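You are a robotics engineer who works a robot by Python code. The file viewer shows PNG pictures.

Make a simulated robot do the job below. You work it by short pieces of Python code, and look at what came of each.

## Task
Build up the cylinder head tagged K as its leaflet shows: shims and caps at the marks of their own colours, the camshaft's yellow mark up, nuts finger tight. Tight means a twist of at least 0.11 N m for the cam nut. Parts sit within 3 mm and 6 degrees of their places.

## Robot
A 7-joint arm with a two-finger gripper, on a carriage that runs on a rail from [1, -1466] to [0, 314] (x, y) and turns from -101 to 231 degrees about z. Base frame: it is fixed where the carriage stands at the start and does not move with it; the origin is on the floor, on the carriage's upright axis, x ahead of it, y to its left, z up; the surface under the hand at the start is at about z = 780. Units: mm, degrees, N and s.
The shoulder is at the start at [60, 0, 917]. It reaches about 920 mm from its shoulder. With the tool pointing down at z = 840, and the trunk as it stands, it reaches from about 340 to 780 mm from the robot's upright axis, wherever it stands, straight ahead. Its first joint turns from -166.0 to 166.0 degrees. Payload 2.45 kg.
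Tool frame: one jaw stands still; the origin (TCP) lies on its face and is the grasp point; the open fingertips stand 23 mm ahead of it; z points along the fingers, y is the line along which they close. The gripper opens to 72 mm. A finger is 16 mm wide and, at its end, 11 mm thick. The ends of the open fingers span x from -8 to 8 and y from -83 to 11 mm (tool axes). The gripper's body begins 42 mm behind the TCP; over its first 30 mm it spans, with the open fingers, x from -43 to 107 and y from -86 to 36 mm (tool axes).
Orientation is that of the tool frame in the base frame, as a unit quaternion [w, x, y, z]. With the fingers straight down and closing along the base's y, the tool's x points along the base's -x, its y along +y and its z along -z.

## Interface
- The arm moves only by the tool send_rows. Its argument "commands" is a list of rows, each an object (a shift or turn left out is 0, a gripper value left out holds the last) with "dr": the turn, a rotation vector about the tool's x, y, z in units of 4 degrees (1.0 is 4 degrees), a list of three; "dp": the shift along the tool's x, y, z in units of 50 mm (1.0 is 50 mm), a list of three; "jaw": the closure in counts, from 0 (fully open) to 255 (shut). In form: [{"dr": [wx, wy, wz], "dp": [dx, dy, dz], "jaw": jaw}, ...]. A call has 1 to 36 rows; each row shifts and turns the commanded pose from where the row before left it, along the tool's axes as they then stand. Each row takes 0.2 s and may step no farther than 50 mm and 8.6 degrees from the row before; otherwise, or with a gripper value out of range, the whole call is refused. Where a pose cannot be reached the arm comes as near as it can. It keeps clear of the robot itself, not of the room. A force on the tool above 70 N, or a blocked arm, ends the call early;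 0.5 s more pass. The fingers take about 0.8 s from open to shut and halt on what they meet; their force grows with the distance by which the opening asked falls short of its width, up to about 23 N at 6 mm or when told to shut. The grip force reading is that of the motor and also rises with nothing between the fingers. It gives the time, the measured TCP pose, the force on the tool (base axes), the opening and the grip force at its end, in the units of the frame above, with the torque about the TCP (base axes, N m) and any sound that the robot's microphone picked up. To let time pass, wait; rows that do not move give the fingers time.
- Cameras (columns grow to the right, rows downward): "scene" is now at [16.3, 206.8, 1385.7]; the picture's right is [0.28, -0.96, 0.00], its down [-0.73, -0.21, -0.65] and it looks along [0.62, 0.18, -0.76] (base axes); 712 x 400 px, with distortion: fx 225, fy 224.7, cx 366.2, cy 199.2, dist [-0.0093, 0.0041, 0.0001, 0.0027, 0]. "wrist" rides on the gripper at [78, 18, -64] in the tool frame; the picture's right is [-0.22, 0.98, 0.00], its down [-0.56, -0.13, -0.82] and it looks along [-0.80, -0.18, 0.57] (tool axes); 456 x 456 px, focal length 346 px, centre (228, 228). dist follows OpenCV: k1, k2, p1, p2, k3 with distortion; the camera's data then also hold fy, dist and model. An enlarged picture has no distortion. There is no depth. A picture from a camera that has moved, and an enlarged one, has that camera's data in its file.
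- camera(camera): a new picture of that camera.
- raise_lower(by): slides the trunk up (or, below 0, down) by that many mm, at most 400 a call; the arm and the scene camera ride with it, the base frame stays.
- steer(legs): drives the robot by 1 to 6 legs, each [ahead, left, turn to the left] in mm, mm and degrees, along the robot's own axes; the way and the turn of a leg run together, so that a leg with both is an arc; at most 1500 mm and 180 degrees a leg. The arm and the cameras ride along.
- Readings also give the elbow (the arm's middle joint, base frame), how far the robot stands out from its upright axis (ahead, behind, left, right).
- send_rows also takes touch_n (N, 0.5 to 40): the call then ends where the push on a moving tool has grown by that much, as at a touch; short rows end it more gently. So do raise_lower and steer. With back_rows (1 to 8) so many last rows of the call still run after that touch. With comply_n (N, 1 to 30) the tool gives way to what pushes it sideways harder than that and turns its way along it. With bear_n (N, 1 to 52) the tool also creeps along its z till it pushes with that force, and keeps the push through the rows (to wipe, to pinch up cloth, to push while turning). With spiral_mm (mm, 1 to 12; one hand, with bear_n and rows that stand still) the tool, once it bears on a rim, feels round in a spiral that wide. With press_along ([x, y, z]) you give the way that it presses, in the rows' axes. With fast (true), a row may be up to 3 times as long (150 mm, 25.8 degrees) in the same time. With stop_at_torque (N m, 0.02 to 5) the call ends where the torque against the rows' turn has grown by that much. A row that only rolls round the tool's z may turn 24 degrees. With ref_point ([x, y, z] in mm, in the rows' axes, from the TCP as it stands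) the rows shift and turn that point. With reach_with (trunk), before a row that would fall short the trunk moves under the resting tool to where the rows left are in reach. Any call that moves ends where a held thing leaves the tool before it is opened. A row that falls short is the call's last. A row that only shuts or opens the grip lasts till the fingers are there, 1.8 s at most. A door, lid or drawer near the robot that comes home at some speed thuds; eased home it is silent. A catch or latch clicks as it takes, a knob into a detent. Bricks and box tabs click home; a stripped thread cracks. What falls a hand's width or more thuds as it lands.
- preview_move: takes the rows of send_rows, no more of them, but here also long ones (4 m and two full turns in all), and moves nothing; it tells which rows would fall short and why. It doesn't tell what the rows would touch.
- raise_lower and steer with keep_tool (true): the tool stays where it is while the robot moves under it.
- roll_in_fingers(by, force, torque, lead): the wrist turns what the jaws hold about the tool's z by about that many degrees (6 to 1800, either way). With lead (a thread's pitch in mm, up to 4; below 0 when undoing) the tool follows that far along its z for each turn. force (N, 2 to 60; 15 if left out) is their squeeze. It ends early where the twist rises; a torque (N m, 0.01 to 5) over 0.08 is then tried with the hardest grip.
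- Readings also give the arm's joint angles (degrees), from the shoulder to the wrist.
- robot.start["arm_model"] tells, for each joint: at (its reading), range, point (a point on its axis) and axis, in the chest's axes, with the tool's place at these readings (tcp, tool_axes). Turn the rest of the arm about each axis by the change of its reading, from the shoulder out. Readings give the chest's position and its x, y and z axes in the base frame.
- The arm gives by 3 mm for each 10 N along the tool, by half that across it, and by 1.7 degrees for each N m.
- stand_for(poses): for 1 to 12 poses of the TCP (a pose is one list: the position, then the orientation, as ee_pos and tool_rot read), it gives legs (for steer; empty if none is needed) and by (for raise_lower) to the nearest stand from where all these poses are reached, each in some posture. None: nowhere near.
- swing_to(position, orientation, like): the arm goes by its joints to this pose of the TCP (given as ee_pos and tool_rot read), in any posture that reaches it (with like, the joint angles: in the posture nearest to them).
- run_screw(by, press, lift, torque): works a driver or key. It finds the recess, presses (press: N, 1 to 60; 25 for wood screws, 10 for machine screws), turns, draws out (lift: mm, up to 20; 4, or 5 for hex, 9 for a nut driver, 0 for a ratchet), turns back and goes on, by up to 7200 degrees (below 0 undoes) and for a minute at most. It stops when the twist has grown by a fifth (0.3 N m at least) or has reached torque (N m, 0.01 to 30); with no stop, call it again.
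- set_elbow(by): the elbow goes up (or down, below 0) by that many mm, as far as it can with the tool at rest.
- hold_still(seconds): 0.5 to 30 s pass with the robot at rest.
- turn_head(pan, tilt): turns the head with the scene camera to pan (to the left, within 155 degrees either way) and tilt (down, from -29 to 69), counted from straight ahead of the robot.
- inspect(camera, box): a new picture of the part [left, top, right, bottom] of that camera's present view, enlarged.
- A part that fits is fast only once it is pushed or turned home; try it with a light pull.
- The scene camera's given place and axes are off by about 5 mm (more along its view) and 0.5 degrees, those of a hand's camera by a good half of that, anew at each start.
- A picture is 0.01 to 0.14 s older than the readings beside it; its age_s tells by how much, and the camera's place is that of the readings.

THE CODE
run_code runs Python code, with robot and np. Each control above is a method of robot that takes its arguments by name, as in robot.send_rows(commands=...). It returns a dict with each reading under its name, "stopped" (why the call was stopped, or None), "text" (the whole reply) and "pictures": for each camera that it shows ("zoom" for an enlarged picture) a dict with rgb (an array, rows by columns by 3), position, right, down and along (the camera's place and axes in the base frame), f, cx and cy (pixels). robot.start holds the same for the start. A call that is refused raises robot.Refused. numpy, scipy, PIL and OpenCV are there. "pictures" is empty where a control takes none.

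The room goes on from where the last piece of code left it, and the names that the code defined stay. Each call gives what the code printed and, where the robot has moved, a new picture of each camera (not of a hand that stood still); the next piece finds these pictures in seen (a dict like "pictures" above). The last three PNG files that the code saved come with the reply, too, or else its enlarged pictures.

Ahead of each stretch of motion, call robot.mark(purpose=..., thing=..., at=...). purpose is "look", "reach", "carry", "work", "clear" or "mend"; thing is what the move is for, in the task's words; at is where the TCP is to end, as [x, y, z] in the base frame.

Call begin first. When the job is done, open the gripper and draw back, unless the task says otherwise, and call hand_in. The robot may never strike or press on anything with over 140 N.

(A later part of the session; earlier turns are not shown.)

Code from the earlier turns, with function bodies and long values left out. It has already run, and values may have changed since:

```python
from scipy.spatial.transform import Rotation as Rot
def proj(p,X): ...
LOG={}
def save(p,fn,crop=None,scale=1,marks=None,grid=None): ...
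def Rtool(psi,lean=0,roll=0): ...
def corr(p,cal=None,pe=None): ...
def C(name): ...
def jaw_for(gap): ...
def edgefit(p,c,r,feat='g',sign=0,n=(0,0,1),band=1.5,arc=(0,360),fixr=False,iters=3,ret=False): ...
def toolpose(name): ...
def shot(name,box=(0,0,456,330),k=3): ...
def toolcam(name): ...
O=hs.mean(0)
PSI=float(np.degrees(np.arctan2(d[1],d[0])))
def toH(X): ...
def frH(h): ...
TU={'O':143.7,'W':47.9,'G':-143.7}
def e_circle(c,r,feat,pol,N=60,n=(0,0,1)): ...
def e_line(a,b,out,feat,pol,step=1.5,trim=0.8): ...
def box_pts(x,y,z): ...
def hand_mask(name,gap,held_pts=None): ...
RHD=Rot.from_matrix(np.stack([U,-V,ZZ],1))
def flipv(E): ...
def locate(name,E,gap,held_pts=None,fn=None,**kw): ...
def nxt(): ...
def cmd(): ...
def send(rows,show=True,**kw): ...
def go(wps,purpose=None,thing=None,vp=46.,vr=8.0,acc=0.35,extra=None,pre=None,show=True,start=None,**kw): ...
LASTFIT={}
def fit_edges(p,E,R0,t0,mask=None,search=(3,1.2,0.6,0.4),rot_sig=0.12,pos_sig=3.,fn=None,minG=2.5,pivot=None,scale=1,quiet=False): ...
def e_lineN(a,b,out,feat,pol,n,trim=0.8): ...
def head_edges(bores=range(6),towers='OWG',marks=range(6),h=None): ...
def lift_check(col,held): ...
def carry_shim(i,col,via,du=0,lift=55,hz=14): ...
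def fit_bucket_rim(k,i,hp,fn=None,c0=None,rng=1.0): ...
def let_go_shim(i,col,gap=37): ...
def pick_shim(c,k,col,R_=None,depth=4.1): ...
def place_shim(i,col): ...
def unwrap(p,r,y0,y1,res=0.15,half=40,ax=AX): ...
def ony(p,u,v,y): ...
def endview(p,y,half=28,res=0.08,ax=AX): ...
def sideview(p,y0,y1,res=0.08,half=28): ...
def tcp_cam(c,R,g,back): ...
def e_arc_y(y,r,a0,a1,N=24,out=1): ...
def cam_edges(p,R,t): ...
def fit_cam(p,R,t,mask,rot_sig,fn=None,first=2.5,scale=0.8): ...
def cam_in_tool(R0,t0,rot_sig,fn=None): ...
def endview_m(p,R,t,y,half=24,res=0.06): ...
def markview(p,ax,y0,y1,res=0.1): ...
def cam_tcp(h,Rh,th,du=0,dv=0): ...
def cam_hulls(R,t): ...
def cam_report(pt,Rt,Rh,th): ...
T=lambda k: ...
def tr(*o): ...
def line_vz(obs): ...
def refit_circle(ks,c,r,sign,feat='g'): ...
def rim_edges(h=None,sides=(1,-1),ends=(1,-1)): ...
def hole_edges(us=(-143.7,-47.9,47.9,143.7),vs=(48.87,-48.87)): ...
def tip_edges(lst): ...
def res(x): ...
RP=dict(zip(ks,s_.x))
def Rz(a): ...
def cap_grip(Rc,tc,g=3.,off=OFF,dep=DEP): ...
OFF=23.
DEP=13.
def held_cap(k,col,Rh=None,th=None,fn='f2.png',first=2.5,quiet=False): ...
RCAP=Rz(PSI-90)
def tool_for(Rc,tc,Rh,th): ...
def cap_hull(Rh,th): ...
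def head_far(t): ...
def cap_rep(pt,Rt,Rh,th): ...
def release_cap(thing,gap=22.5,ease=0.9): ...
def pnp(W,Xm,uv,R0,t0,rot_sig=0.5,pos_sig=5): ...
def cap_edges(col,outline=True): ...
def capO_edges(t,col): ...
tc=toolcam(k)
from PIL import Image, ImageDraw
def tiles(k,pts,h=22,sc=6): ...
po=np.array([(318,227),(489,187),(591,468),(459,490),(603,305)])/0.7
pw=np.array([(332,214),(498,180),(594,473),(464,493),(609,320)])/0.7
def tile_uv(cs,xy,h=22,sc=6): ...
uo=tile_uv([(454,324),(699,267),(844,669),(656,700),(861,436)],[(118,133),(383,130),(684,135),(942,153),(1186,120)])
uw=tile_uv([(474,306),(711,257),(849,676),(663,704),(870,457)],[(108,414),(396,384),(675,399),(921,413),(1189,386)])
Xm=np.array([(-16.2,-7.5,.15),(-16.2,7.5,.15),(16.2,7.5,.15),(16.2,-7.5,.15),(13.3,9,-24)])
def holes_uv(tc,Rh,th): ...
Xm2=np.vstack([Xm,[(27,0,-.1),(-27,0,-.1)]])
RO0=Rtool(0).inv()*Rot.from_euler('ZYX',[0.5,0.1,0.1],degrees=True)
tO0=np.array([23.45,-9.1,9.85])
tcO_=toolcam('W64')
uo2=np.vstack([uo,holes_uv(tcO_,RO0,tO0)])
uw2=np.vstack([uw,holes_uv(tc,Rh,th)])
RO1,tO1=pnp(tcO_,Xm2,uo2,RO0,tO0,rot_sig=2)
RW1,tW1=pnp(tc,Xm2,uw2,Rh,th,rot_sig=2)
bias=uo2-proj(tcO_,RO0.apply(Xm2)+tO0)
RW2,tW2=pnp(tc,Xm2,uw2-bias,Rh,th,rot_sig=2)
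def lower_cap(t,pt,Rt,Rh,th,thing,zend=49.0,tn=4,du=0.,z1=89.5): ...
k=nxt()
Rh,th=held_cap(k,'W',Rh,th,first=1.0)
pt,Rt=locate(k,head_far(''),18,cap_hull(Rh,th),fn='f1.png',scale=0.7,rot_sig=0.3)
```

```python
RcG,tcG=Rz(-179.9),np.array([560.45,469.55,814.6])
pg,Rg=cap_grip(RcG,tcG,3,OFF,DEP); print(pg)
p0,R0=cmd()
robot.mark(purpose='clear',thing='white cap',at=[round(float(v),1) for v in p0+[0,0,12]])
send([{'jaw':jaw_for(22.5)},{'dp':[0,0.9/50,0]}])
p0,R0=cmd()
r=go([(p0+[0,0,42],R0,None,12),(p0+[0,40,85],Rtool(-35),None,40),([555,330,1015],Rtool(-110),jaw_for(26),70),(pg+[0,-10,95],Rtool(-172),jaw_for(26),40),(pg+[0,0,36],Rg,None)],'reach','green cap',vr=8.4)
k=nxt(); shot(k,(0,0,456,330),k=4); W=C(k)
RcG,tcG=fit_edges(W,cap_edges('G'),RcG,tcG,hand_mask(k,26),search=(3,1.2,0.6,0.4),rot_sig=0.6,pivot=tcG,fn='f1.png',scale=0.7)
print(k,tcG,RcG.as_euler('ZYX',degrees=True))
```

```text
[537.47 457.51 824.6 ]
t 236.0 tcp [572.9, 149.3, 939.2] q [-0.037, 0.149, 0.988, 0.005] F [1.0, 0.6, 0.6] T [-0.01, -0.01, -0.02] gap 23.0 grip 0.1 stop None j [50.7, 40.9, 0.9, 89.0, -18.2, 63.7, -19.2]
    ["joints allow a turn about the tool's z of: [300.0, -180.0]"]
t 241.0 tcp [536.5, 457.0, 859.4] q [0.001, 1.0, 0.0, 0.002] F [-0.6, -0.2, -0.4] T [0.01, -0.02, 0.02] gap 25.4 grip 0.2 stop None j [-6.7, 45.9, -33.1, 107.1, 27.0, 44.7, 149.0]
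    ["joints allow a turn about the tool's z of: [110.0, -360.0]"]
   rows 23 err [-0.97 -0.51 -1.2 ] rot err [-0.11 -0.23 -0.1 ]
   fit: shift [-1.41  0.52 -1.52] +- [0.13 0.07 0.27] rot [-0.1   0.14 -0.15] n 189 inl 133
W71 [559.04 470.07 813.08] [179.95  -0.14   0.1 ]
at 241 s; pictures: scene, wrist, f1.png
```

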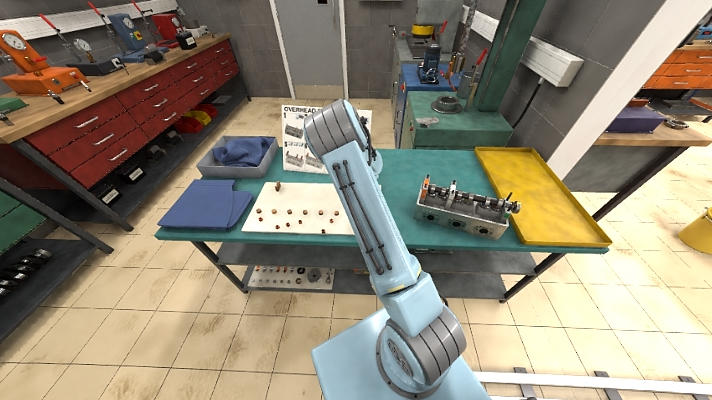

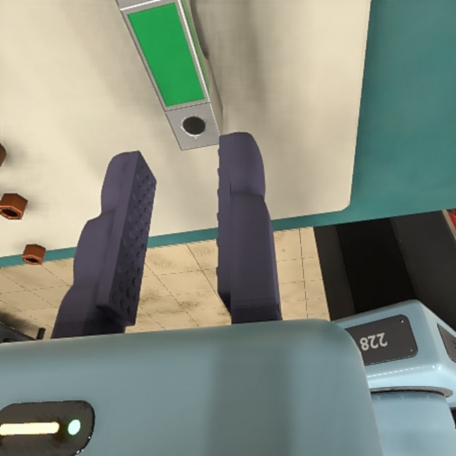

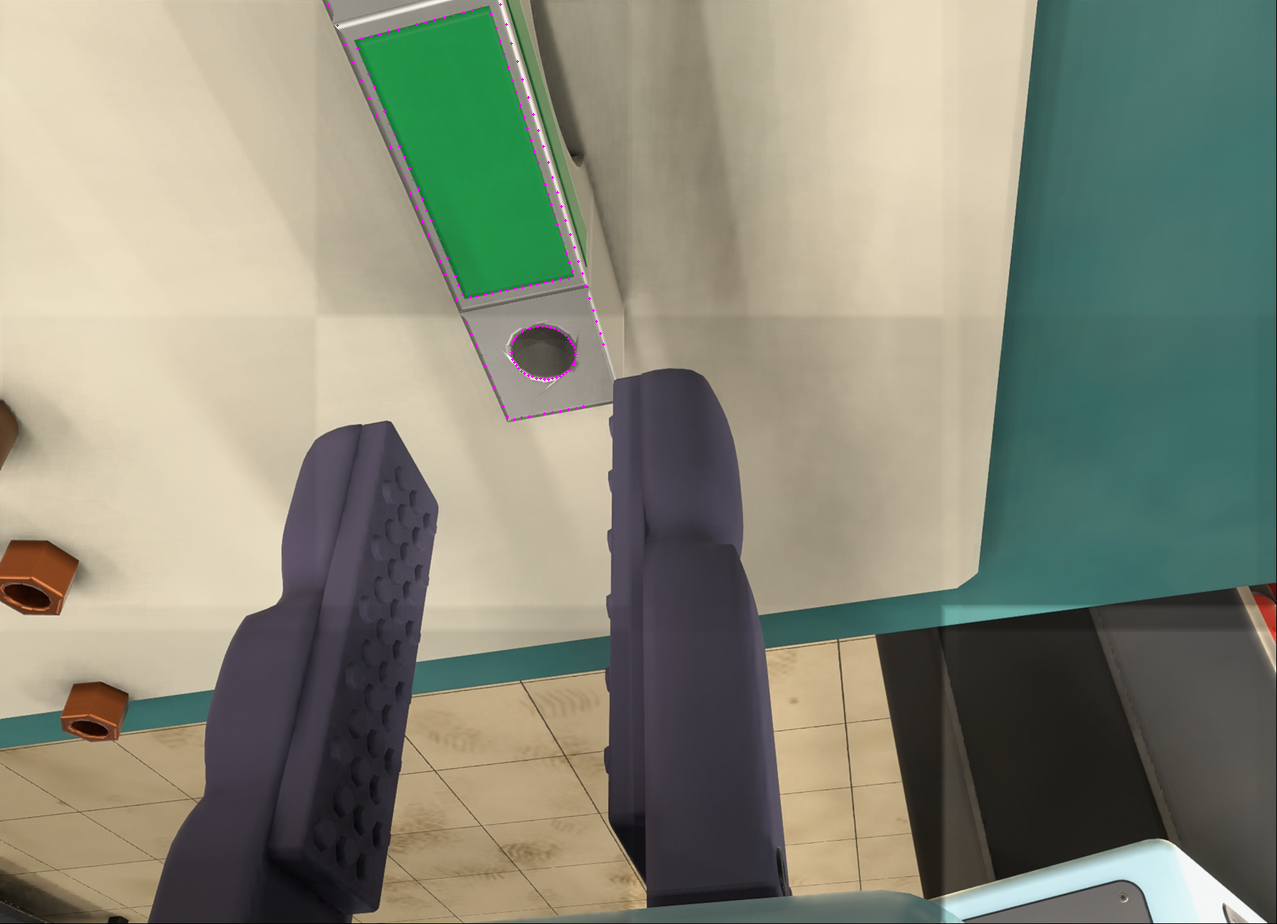

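```python
RcG=Rz(RcG.as_euler('ZYX',degrees=True)[0])
p1,Rg=cap_grip(RcG,tcG,2.0,OFF,DEP); p2,_=cap_grip(RcG,tcG,0.4,OFF,DEP)
r=go([(p1+[0,0,16],Rg,None,6),(p1+[0,0,4],Rg,None,3),(p2,Rg,None)],'reach','green cap',vp=20,start=toolpose(k),extra=[{'jaw':255},{}])
k=nxt(); shot(k,(0,0,456,330),k=4)
Rh,th=held_cap(k,'G',first=1.5)
```

```text
t 242.9 tcp [536.3, 461.7, 823.9] q [-0.004, 1.0, 0.0, -0.002] F [1.2, -1.2, -0.3] T [0.01, -0.06, -0.02] gap 17.8 grip 23.5 stop None j [-4.9, 49.5, -30.3, 106.8, 31.4, 41.4, 147.4]
    ['mean force: [0.1, 0.17, -0.31]', "joints allow a turn about the tool's z of: [100.0, -360.0]"]
   rows 6 err [0.26 1.01 0.82] rot err [0.46 0.23 0.05]
   fit: shift [-0.45  0.1   0.71] +- [0.13 0.07 0.19] rot [-0.33  0.17  0.19] n 215 inl 146
   held [22.55 -8.9  10.71] ypr [-0.19  0.17  0.33]
at 243 s; pictures: scene, wrist, f2.png
```

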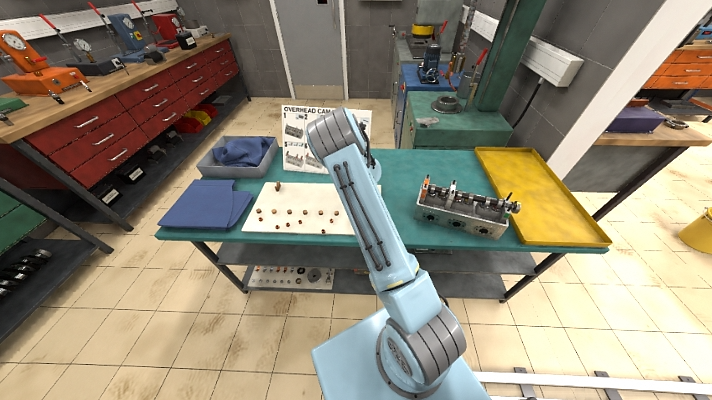

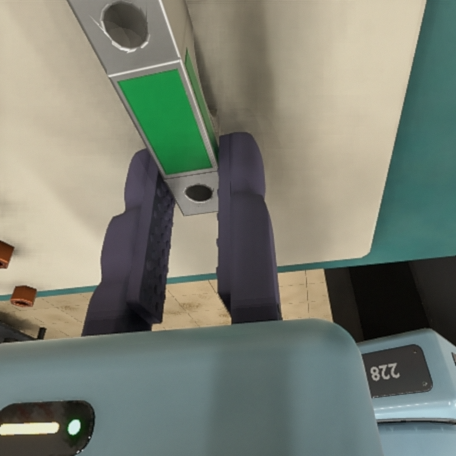

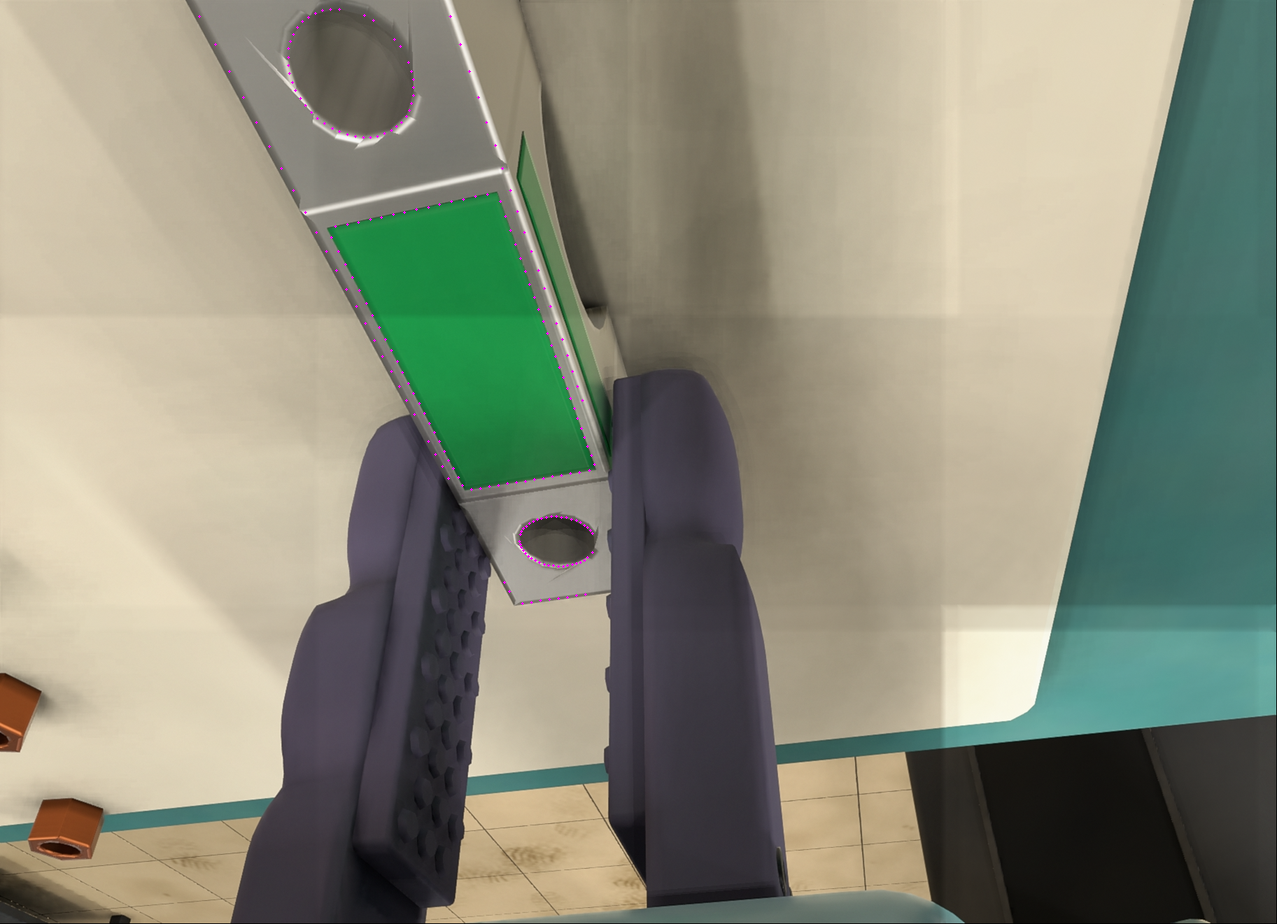

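```python
RCAP=Rz(PSI+90)
Rh0=Rtool(0).inv()*Rot.from_euler('ZYX',[-0.2,0.0,0.1],degrees=True)
ph,Rp=tool_for(RCAP,frH([TU['G'],0,98]),Rh0,th); print(ph)
p0,R0=cmd()
r=go([(p0+[0,0,50],R0,None,25),([530,400,1020],None,None,90),(ph+[8,45,28],Rp,None,45),(ph,Rp,None)],'carry','green cap',vp=40,vr=7,acc=0.28,extra=[{}])
k=nxt(); shot(k,(0,0,456,330),k=4)
Rh,th=held_cap(k,'G',Rh0,th,first=2.0)
def head_near(t): return rim_edges(sides=(-1,))+hole_edges(vs=(-48.87,))+head_edges(bores=[],towers=t,marks=[])
pt,Rt=locate(k,head_near('G'),18,cap_hull(Rh,th),fn='f1.png',scale=0.7,rot_sig=0.3); cap_rep(pt,Rt,Rh,th)
```

```text
[467.86 -37.65 989.48]
t 247.3 tcp [466.8, -38.9, 988.4] q [-0.002, 0.989, -0.147, -0.001] F [0.2, 0.5, -0.7] T [-0.01, -0.01, 0.01] gap 17.8 grip 22.9 stop None j [46.9, 42.9, -42.5, 87.6, 11.1, 73.2, 109.9]
    ["joints allow a turn about the tool's z of: [140.0, -330.0]"]
   rows 20 err [-1.06 -1.25 -1.08] rot err [0.15 0.11 0.08]
   fit: shift [-0.22 -0.11  0.33] +- [0.09 0.05 0.14] rot [ 0.27 -0.36 -0.15] n 205 inl 177
   held [22.33 -9.01 11.04] ypr [-0.05 -0.36 -0.17]
   fit: shift [-1.2  -0.6   2.48] +- [0.35 0.44 0.53] rot [ 0.01 -0.43 -0.09] n 121 inl 95
   cap top centre [-142.15   -1.83   94.7 ] ypr [ 0.36 -0.97 -0.21] hole bottoms [-142.23  -29.23   71.16] [-141.89   24.76   70.25]
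at 247 s; pictures: scene, wrist, f2.png, f1.png
```

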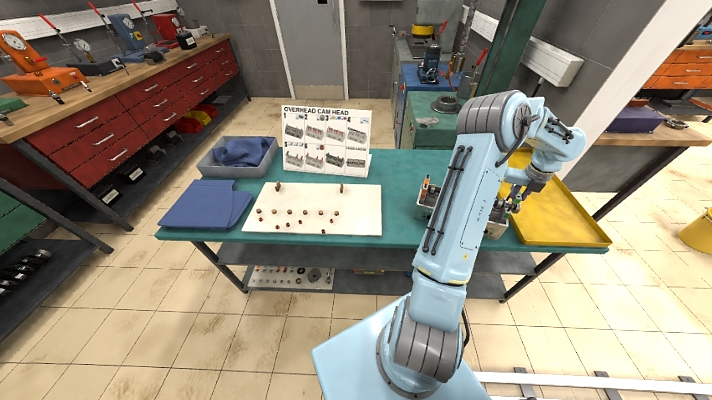

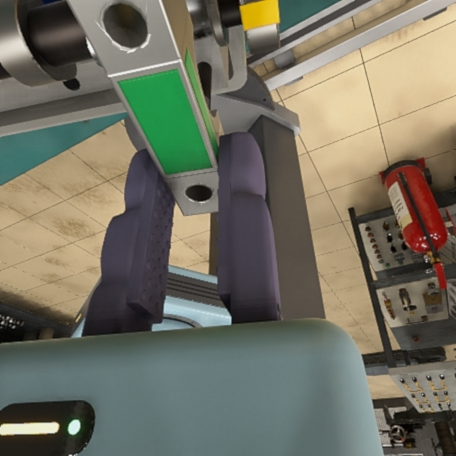

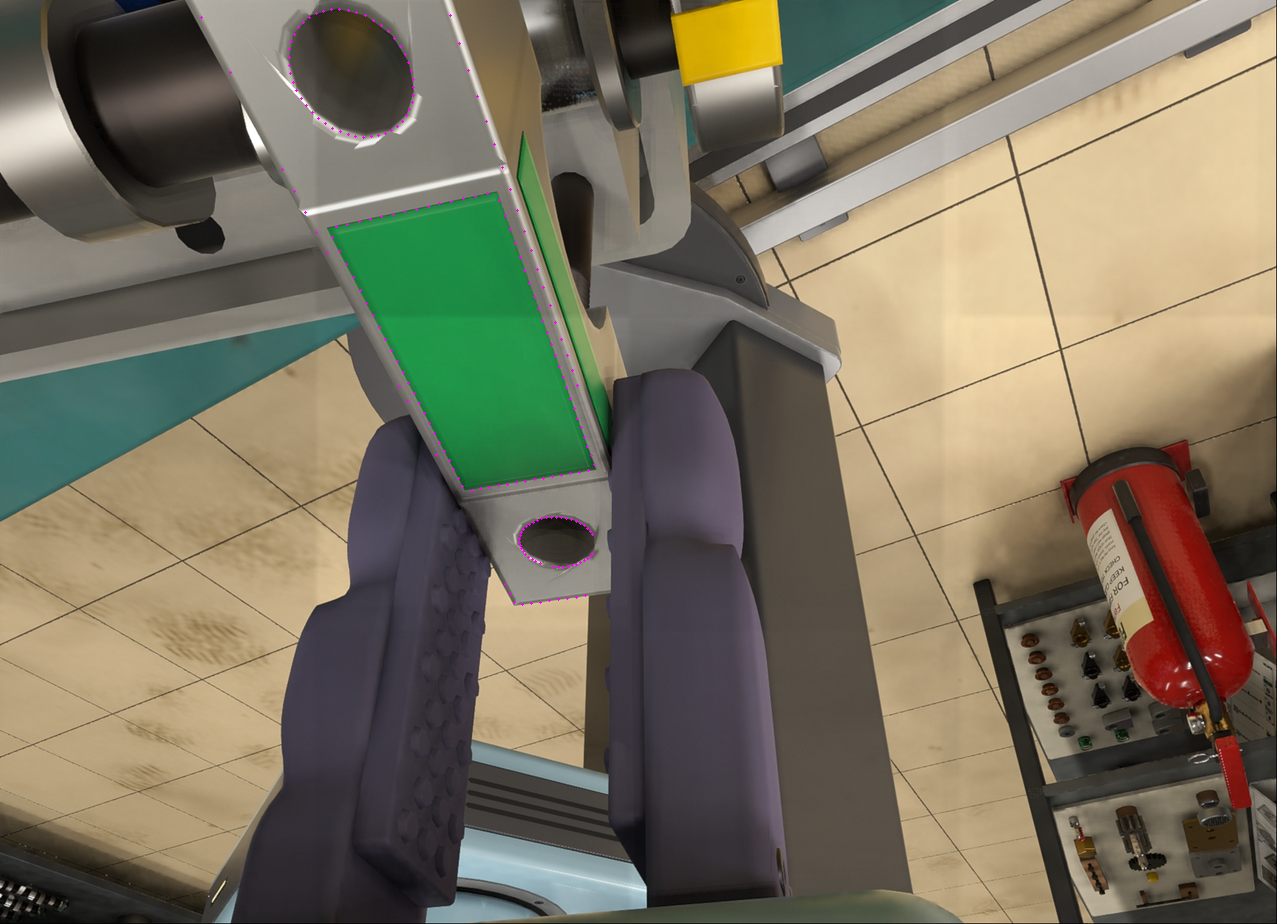

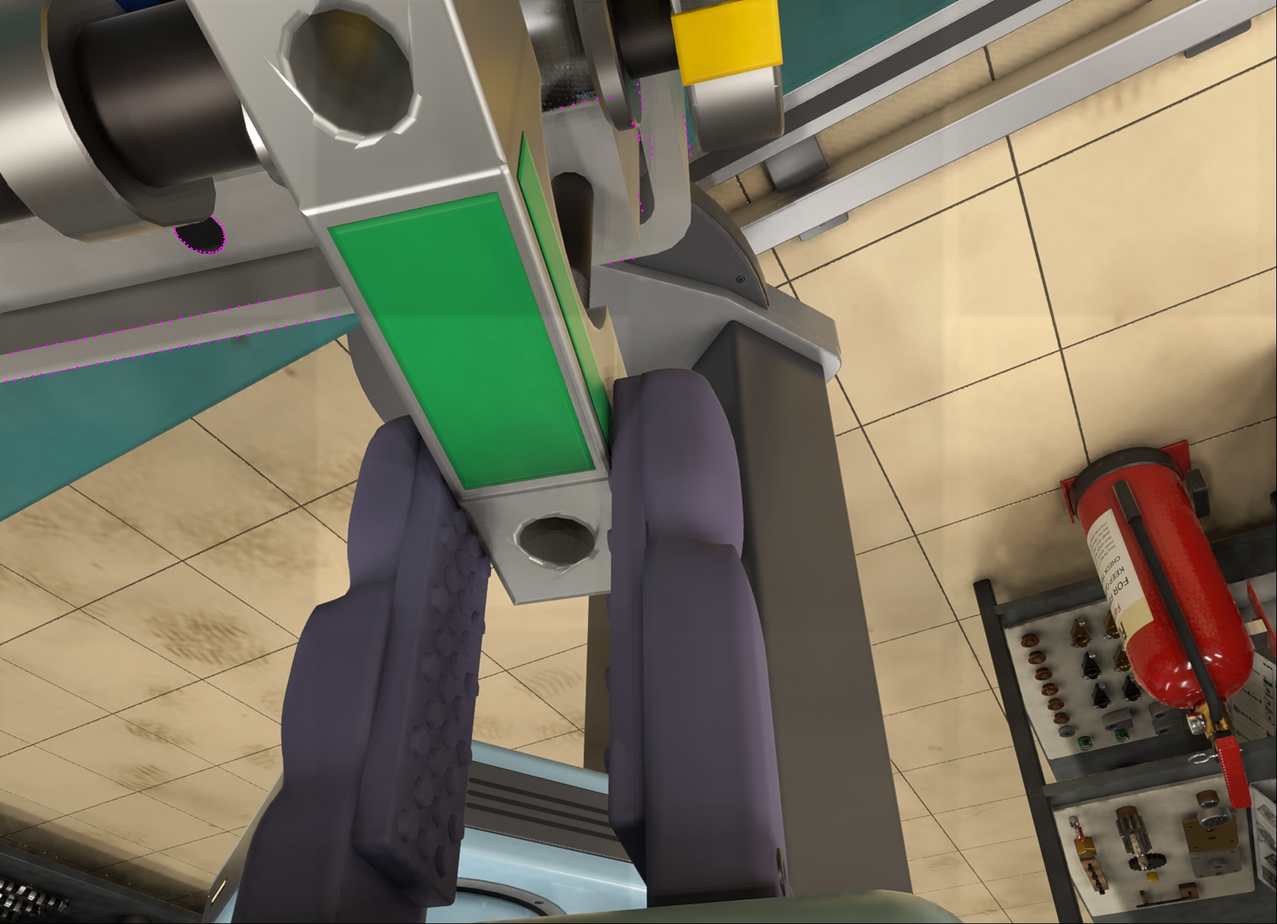

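```python
def stud_edges(k,u,v,z0,z1,r=3.93,pol=+1,base=True):
    cam=toH(corr(LOG[k])['position']); d=np.array([cam[0]-u,cam[1]-v]); D=np.linalg.norm(d); a=np.arctan2(d[1],d[0]); E=[]
    for s_ in (-1,1):
        b=a+s_*np.arccos(r/D); o=np.array([np.cos(b),np.sin(b),0]); E+=e_line(np.array([u,v,z0])+r*o,np.array([u,v,z1])+r*o,o,'g',pol,0.6,0.3)
    if base:
        for b in a+np.radians(np.linspace(-70,70,20)):
            o=np.array([np.cos(b),np.sin(b),0]); E.append((np.array([u,v,z0])+r*o,np.cross([0,0,1],o),o,'g',pol))
    return E
E=e_lineN((-145,-RP['vo'],RP['z']),(20,-RP['vo'],RP['z']),(0,-1,0),'g',0,90)+e_lineN((-110,-RP['vi'],RP['z']),(20,-RP['vi'],RP['z']),(0,-1,0),'g',+1,70)
E+=[e for e in e_circle((-47.9,-48.87,-29.87),5.38,'g',+1,N=48) if e[2][1]<0.45]
E+=stud_edges(k,TU['G'],-27,25.72,44)
E+=e_lineN((-RP['uo'],-34,RP['z']),(-RP['uo'],-52,RP['z']),(-1,0,0),'g',0,24)+e_lineN((-152.7,-20,25.72),(-152.7,-38,25.72),(-1,0,0),'g',0,24)+e_lineN((-152.7,-38,25.72),(-145,-38,25.72),(0,-1,0),'g',0,10)
pt,Rt=locate(k,E,18,cap_hull(Rh,th),rot_sig=0.2,minG=1.0,search=(2.5,1.0,0.5,0.35),pos_sig=1.5); cap_rep(pt,Rt,Rh,th)
W=T(k); Wc=dict(W); Wc['rgb']=np.clip((W['rgb'].astype(float)-40)*1.8,0,255).astype(np.uint8)
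save(Wc,'f1.png',crop=(720,0,1150,480),scale=2.4,marks=proj(W,frH(np.array([e[0] for e in E]))))
print(np.round(LASTFIT['e'],2))
```

```text
fit: shift [0.11 0.01 0.4 ] +- [0.36 0.23 0.32] rot [ 0.14  0.07 -0.05] n 162 inl 143
   cap top centre [-143.05   -2.18   96.28] ypr [ 0.32 -0.45 -0.24] hole bottoms [-143.1   -29.37   72.49] [-142.8    24.63   72.07]
[-0.01  0.05  0.02  0.   -0.    0.02  0.03  0.05 -0.    0.02  0.02  0.03
  0.03 -0.   -0.    0.02  0.02  0.03  0.03  0.05  0.05  0.06  0.06  0.03
  0.03  0.06  0.06  0.05 -0.    0.01  0.05  0.06  0.06  0.06  0.05  0.05
  0.03  0.03  0.03  0.01  0.01  0.05  0.05  0.05  0.03  0.01  0.06  0.06
  0.05  0.03  0.06  0.06 -0.01 -0.05 -0.01 -0.05 -0.01 -0.05 -0.03 -0.05
 -0.02 -0.05 -0.03  0.   -0.03 -0.02 -0.05 -0.03 -0.02 -0.05 -0.03 -0.02
 -0.06 -0.05 -0.02 -0.02 -0.05 -0.03 -0.02 -0.02 -0.   -0.03 -0.03 -0.03
 -0.02 -0.   -0.   -0.   -0.03 -0.05 -0.03 -0.03 -0.03 -0.03 -0.02 -0.02
 -0.03  0.08  0.11  0.08  0.08  0.16  0.05 -0.    0.05  0.08  0.06 -0.03
  0.03  0.07  0.   -0.11 -0.06 -0.05 -0.08 -0.21 -0.11 -0.1  -0.1  -0.16
 -0.08 -0.06 -0.02 -0.11  0.02  0.02  0.02  0.05 -0.2  -0.01  0.22  0.25
  0.28  0.32 -0.09  0.02 -0.06 -0.31 -0.11 -0.06 -0.39 -0.34 -0.27 -0.17
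 -0.13 -0.06 -0.    0.05  0.18  0.22  0.28  0.32 -0.32 -0.21 -0.06  0.03
  0.12  0.1  -0.01  0.1   0.05  0.  ]
at 247 s; pictures: f1.png
```

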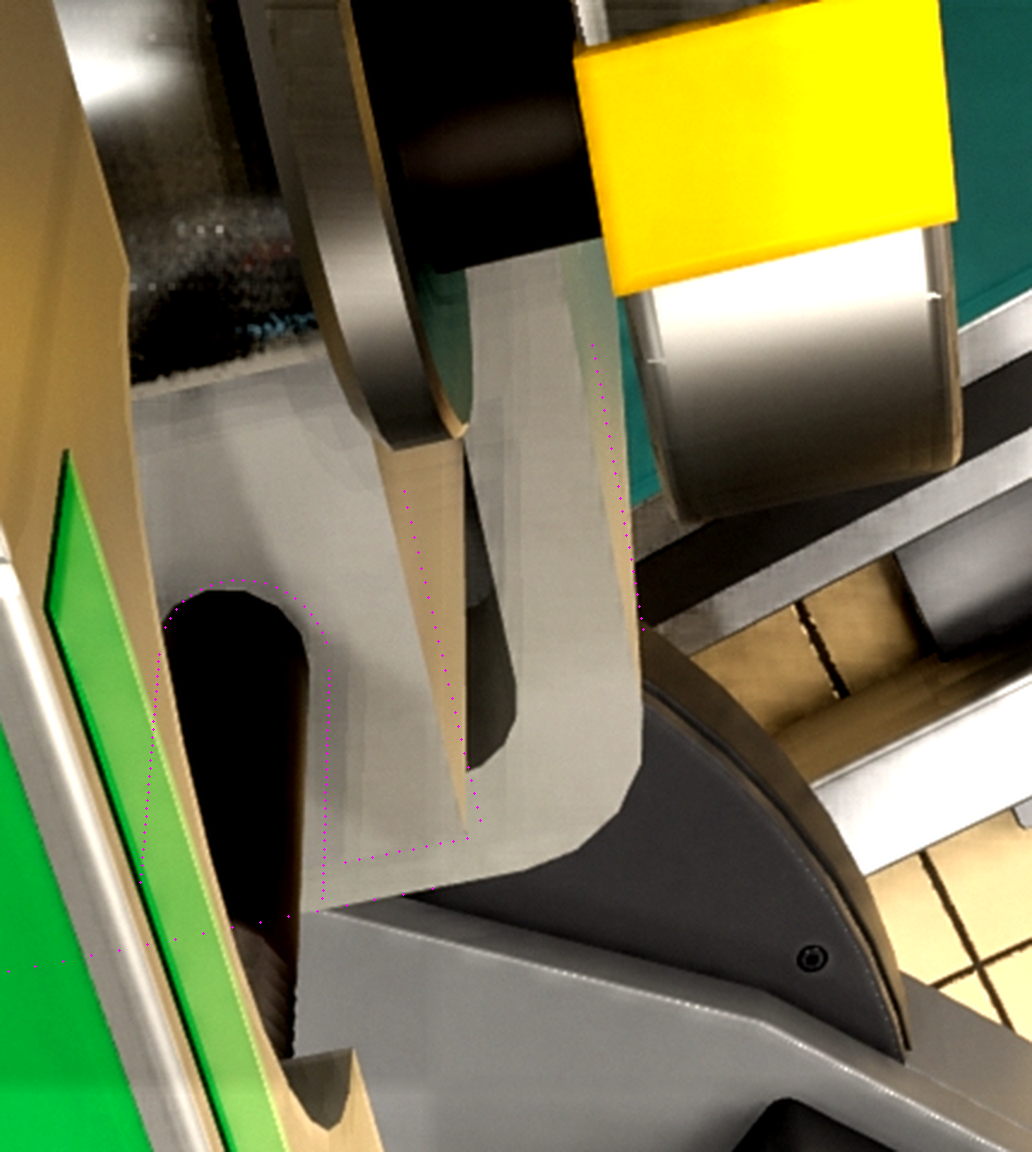

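```python
def locate2(name,E,gap,held_pts=None,init=None,fn=None,**kw):
    W=corr(LOG[name]); R0_,t0_=init or (RHD,O)
    R,t=fit_edges(W,flipv(E),R0_,t0_,hand_mask(name,gap,held_pts),fn=fn,**kw)
    D=RHD*R.inv(); p,Rt=LOG[name]['tcp'],LOG[name]['R']
    W2=dict(W); W2.update(position=D.apply(W['position']-t)+O,right=D.apply(W['right']),down=D.apply(W['down']),along=D.apply(W['along'])); LOG[name]['true']=W2
    return D.apply(p-t)+O, D*Rt
W0=corr(LOG[k]); hc=proj(W,frH(np.array([[-47.9,-48.87,-29.87]])))[0]
uv=[np.array([466,838])/2.4+[720,0],np.array([228,589])/2.4+[720,0],hc]
Xm=np.array([(-152.7,-38,25.72),(-143.7-0.4,-23.1,25.72),(-47.9,-48.87,-29.87)])*[1,-1,1]
Ri,ti=pnp(W0,Xm,uv,RHD,O,rot_sig=0.05); print(ti-O)
E=e_lineN((-158,-RP['vo'],RP['z']),(20,-RP['vo'],RP['z']),(0,-1,0),'g',0,90)[4:]+e_lineN((-110,-RP['vi'],RP['z']),(20,-RP['vi'],RP['z']),(0,-1,0),'g',+1,70)
E+=[e for e in e_circle((-47.9,-48.87,-29.87),5.38,'g',+1,N=48) if e[2][1]<0.45]
E+=stud_edges(k,TU['G'],-27,25.72,44)
E+=e_lineN((-RP['uo'],-32,RP['z']),(-RP['uo'],-50,RP['z']),(-1,0,0),'o',+1,24)+e_lineN((-152.7,-19,25.72),(-152.7,-36,25.72),(-1,0,0),'o',+1,24)+e_lineN((-RP['ui'],-38,RP['z']),(-RP['ui'],-50,RP['z']),(-1,0,0),'g',+1,16)
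pt,Rt=locate2(k,E,18,[Rh.apply(box_pts((-38,38),(-9,9),(-24,0)))+th],init=(Ri,ti),rot_sig=0.25,minG=0.8,search=(1.0,0.5,0.35),pos_sig=2); cap_rep(pt,Rt,Rh,th)
W=T(k); Wc=dict(W); Wc['rgb']=np.clip((W['rgb'].astype(float)-40)*1.8,0,255).astype(np.uint8)
save(Wc,'f1.png',crop=(0,0,1150,600),scale=1.25,marks=proj(W,frH(np.array([e[0] for e in E]))))
print(np.round(LASTFIT['e'],2)); print('measured',toH(LOG[k]['tcp']),'true',toH(pt),np.degrees((Rt*LOG[k]['R'].inv()).as_rotvec()))
```

```text
pnp res [ 2.7  0.5 -3.1 -0.5  0.9  0.1] sd [0.23 0.21 0.48 0.05 0.05 0.05]
[-0.45  1.29 -0.33]
   fit: shift [0.64 0.86 0.26] +- [0.21 0.12 0.21] rot [-0.15  0.1   0.13] n 218 inl 211
   cap top centre [-144.55   -1.55   96.98] ypr [ 0.17 -0.51 -0.51] hole bottoms [-144.42  -28.76   73.23] [-144.26   25.24   72.75]
[-0.01 -0.01  0.    0.    0.02  0.02  0.02 -0.01  0.02 -0.01  0.03  0.
  0.03  0.    0.03 -0.02  0.02  0.    0.02  0.03 -0.02  0.02 -0.02  0.
  0.02 -0.03  0.    0.02  0.03 -0.02 -0.    0.02  0.03  0.02 -0.   -0.
  0.02 -0.    0.03 -0.   -0.02 -0.   -0.    0.02  0.02  0.02  0.02  0.03
  0.03  0.03  0.03  0.03 -0.04 -0.01  0.02 -0.01  0.02 -0.01 -0.01 -0.03
  0.    0.03 -0.01  0.02 -0.03  0.    0.02 -0.01  0.    0.02 -0.03 -0.01
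  0.   -0.05 -0.03 -0.01  0.    0.02 -0.03 -0.03 -0.02 -0.02  0.    0.
  0.02  0.02 -0.03 -0.03 -0.02 -0.02 -0.02 -0.02 -0.02 -0.02 -0.02 -0.02
 -0.02 -0.07  0.04  0.11  0.06  0.03 -0.01  0.   -0.06  0.    0.07  0.
 -0.08  0.03  0.08  0.05 -0.03  0.01  0.05 -0.   -0.12 -0.02 -0.   -0.05
 -0.09 -0.01  0.01 -0.02 -0.02 -0.    0.06 -0.    0.03  0.02  0.01 -0.
  0.03  0.07  0.05  0.04  0.03  0.02  0.05  0.04  0.08  0.06  0.05  0.04
  0.02  0.01  0.04  0.03  0.07  0.01  0.06  0.06  0.    0.02  0.05 -0.01
  0.04  0.05 -0.3  -0.29 -0.11 -0.02  0.04  0.09  0.08  0.02  0.01  0.05
  0.05  0.06  0.05  0.04  0.09  0.08  0.08  0.07  0.05  0.08 -0.17 -0.17
 -0.15 -0.15 -0.15 -0.16 -0.11 -0.12 -0.14 -0.15 -0.15 -0.12 -0.13 -0.16
 -0.17 -0.15 -0.11 -0.12 -0.14 -0.13 -0.11 -0.12 -0.13 -0.11 -0.14 -0.11
 -0.05 -0.03 -0.05 -0.06 -0.07 -0.06 -0.06 -0.05 -0.05 -0.05 -0.05 -0.03
 -0.03 -0.03]
measured [-151.99  -24.44  107.94] true [-153.72  -23.81  108.03] [ 0.14 -0.09 -0.11]
at 247 s; pictures: f1.png
```

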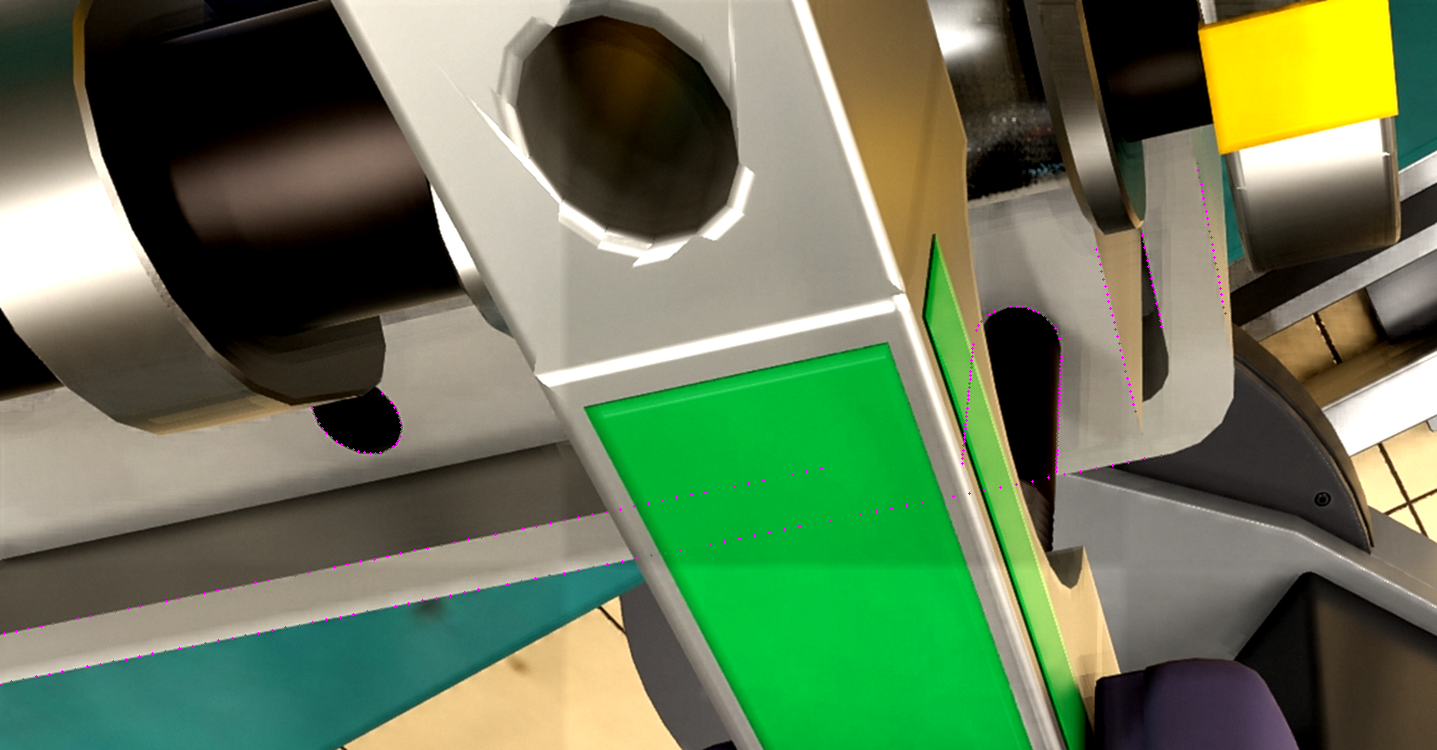

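```python
Rh=Rtool(0).inv()*Rot.from_euler('ZYX',[-0.1,-0.2,0.0],degrees=True); th=np.array([22.4,-8.98,10.93])
r=lower_cap('G',pt,Rt,Rh,th,'green cap',z1=90.5,du=0.15)
k=nxt(); shot(k,(0,0,456,330),k=4)
Rh,th=held_cap(k,'G',Rh,th,first=1.0)
E=e_lineN((-145,-RP['vo'],RP['z']),(20,-RP['vo'],RP['z']),(0,-1,0),'g',0,90)+e_lineN((-110,-RP['vi'],RP['z']),(20,-RP['vi'],RP['z']),(0,-1,0),'g',+1,70)+tip_edges([('G',27),('G',-27)])
pt,Rt=locate2(k,E,18,None,fn='f1.png',scale=0.7,rot_sig=0.25,minG=1.0); cap_rep(pt,Rt,Rh,th)
```

```text
t 249.0 tcp [468.6, -37.5, 976.4] q [0.001, 0.989, -0.147, 0.004] F [0.2, 0.2, -0.4] T [0.0, 0.06, -0.02] gap 17.8 grip 23.3 stop stopped in row 6: the force on the tool changed by as much as was asked; the commanded pose now lies on the row's line, as far along as the tool got j [46.6, 43.7, -42.3, 88.7, 13.2, 70.5, 110.1]
    ["joints allow a turn about the tool's z of: [140.0, -340.0]", "stopped in row 6: the force on the tool changed by as much as was asked; the commanded pose now lies on the row's line, as far along as the tool got"]
   rows 13 err [ 0.6   0.06 35.77] rot err [-0.12 -0.25  0.18]
   fit: shift [-0.06 -0.03  0.12] +- [0.09 0.05 0.14] rot [ 0.21 -0.14 -0.04] n 210 inl 178
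   held [22.34 -9.01 11.05] ypr [-0.06 -0.34 -0.2 ]
   fit: shift [ 0.87  1.33 -0.26] +- [0.68 0.49 0.65] rot [ 0.02  0.   -0.01] n 120 inl 111
   cap top centre [-144.84    0.61   85.94] ypr [ 0.28  0.18 -0.03] hole bottoms [-144.96  -26.31   61.86] [-144.69   27.68   62.03]
at 249 s; pictures: scene, wrist, f2.png, f1.png
```

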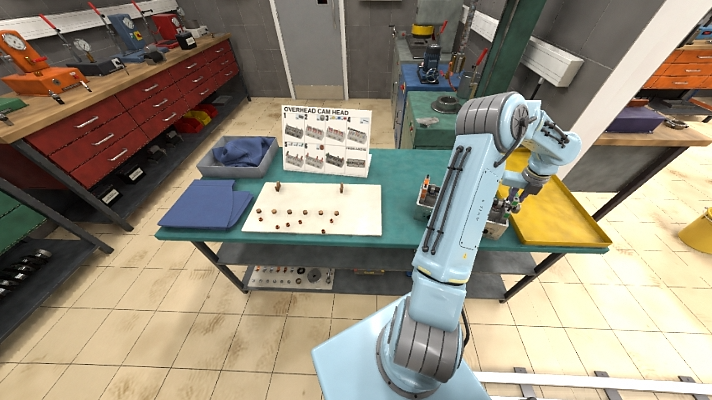

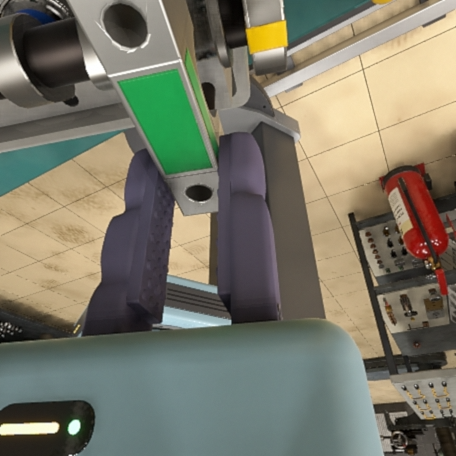

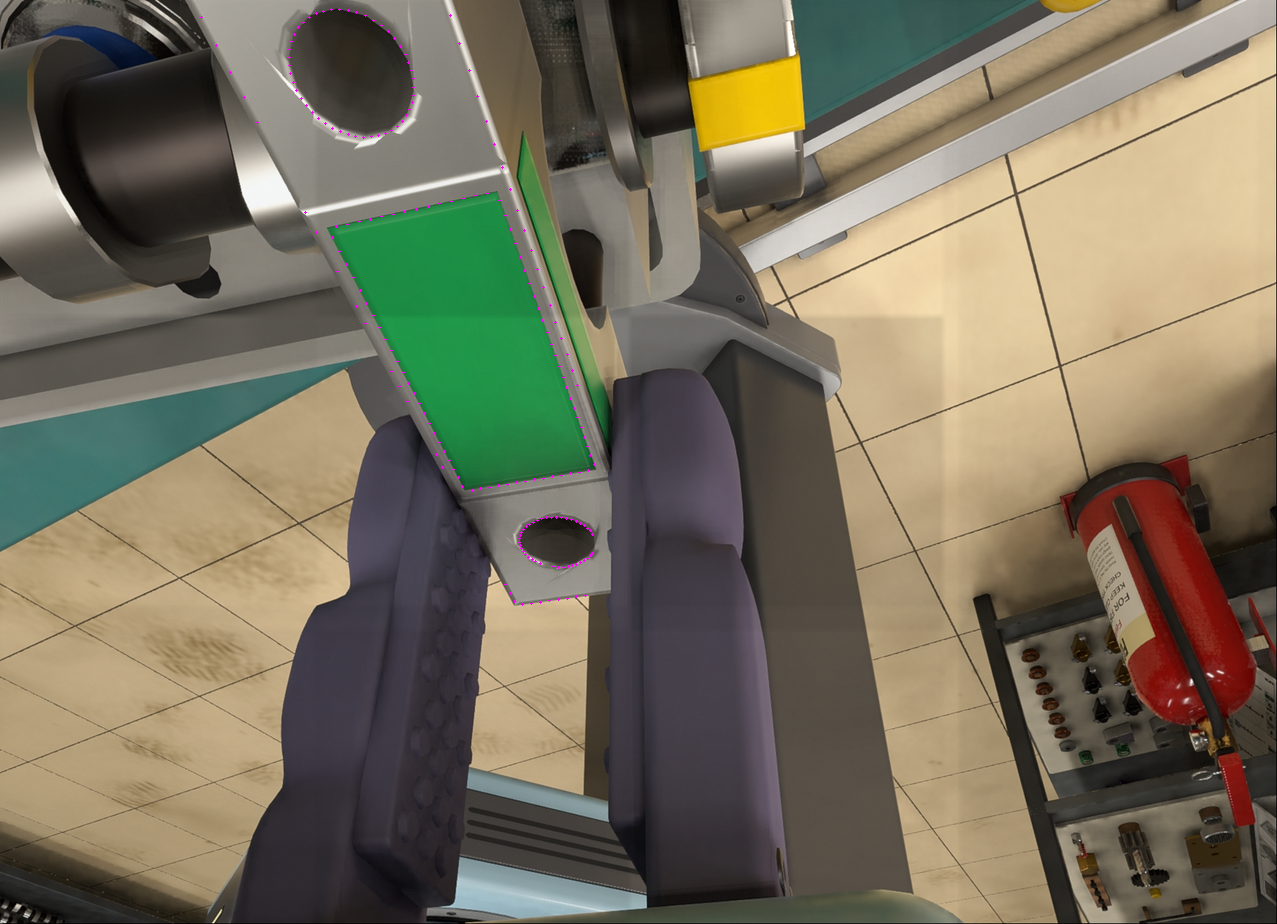

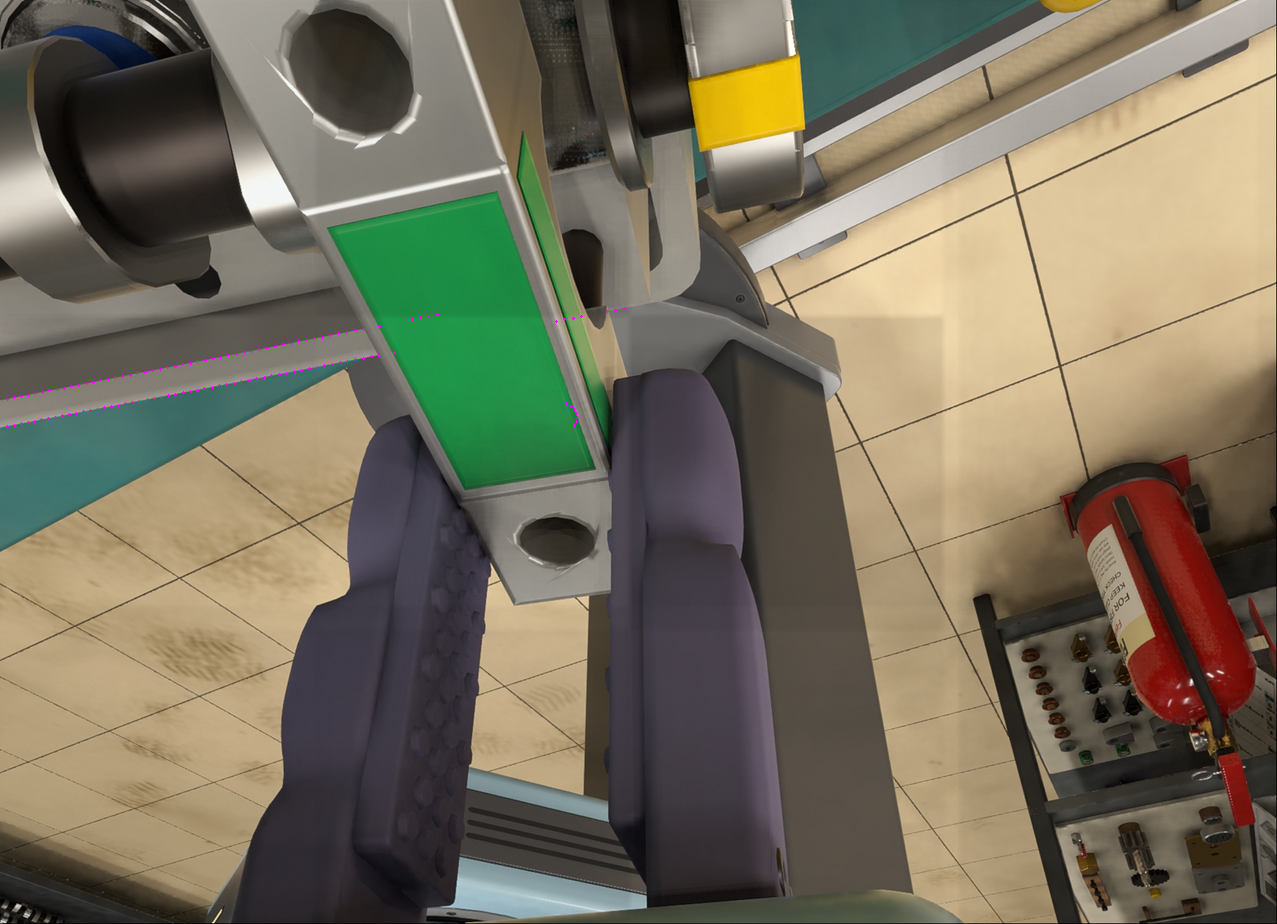

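```python
def E_G(k):
    E=e_lineN((-158,-RP['vo'],RP['z']),(20,-RP['vo'],RP['z']),(0,-1,0),'g',0,90)[4:]+e_lineN((-110,-RP['vi'],RP['z']),(20,-RP['vi'],RP['z']),(0,-1,0),'g',+1,70)
    E+=[e for e in e_circle((-47.9,-48.87,-29.87),5.38,'g',+1,N=48) if e[2][1]<0.0]
    E+=stud_edges(k,TU['G'],-27,25.72,44)
    E+=e_lineN((-RP['uo'],-32,RP['z']),(-RP['uo'],-50,RP['z']),(-1,0,0),'o',+1,24)+e_lineN((-152.7,-19,25.72),(-152.7,-36,25.72),(-1,0,0),'o',+1,24)+e_lineN((-RP['ui'],-38,RP['z']),(-RP['ui'],-50,RP['z']),(-1,0,0),'g',+1,16)
    return E
E=E_G(k)
pt,Rt=locate2(k,E,18,[Rh.apply(box_pts((-38,38),(-9,9),(-24,0)))+th],init=(RHD,O+[0.2,1.3,0]),rot_sig=0.25,minG=0.8,search=(1.8,1.0,0.5,0.35),pos_sig=2); cap_rep(pt,Rt,Rh,th)
W=T(k); Wc=dict(W); Wc['rgb']=np.clip((W['rgb'].astype(float)-40)*1.8,0,255).astype(np.uint8)
save(Wc,'f1.png',crop=(0,0,1150,650),scale=1.25,marks=proj(W,frH(np.array([e[0] for e in E]))))
print('measured',toH(LOG[k]['tcp']),'true',toH(pt),np.degrees((Rt*LOG[k]['R'].inv()).as_rotvec()))
```

```text
fit: shift [-0.15 -1.95  0.75] +- [0.33 0.12 0.21] rot [-0.05 -0.17 -0.01] n 205 inl 191
   cap top centre [-142.68    0.55   85.13] ypr [ 0.28 -0.01 -0.05] hole bottoms [-142.79  -26.46   61.13] [-142.53   27.54   61.12]
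measured [-152.38  -21.35   96.58] true [-151.8   -21.8    96.07] [0.05 0.17 0.01]
at 249 s; pictures: f1.png
```

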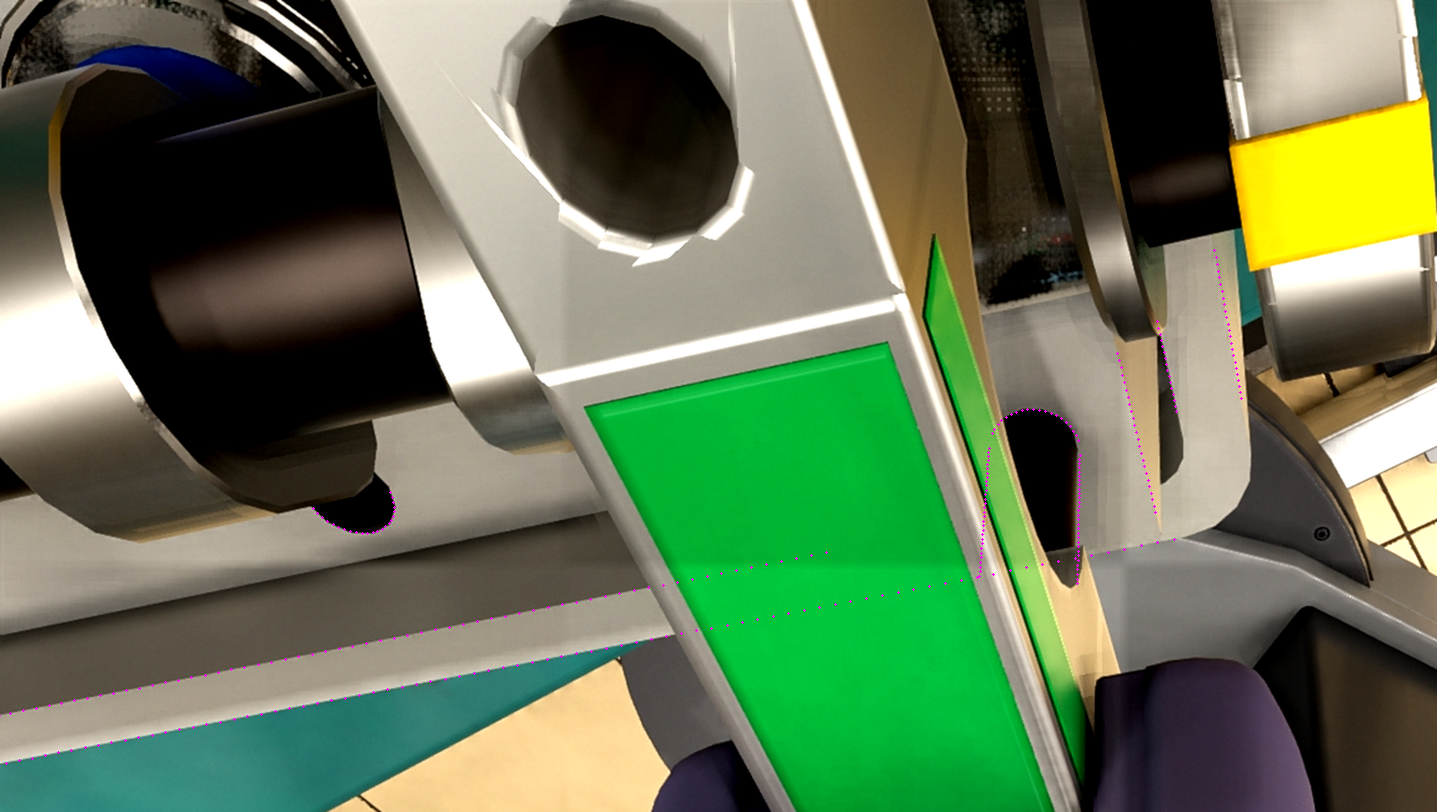

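```python
pa,Ra=tool_for(RCAP*Rz(0.1),frH([TU['G']+0.25,0.1,85.3]),Rh,th); pb=pa-[0,0,85.3-49.0]
r=go([(pa,Ra,None,0),(pa-[0,0,4],Ra,None,0),(pb,Ra,None)],'carry','green cap',vp=4.5,vr=2.0,acc=0.25,start=(pt,Rt),touch_n=5)
k=nxt(); shot(k,(0,0,456,330),k=4)
Rh,th=held_cap(k,'G',Rh,th,first=1.0)
```

```text
t 251.7 tcp [468.7, -36.7, 941.1] q [0.002, 0.989, -0.15, 0.003] F [-0.5, -0.3, 0.1] T [0.04, 0.07, 0.01] gap 17.8 grip 23.0 stop None j [47.1, 46.4, -41.2, 90.7, 17.3, 65.7, 110.1]
    ["joints allow a turn about the tool's z of: [140.0, -340.0]"]
   rows 12 err [0.54 0.82 0.37] rot err [ 0.02 -0.04 -0.22]
   fit: shift [ 0.    0.02 -0.06] +- [0.09 0.05 0.15] rot [-0.08 -0.03 -0.03] n 180 inl 156
   held [22.34 -9.   10.99] ypr [-0.03 -0.37 -0.13]
at 252 s; pictures: scene, wrist, f2.png
```

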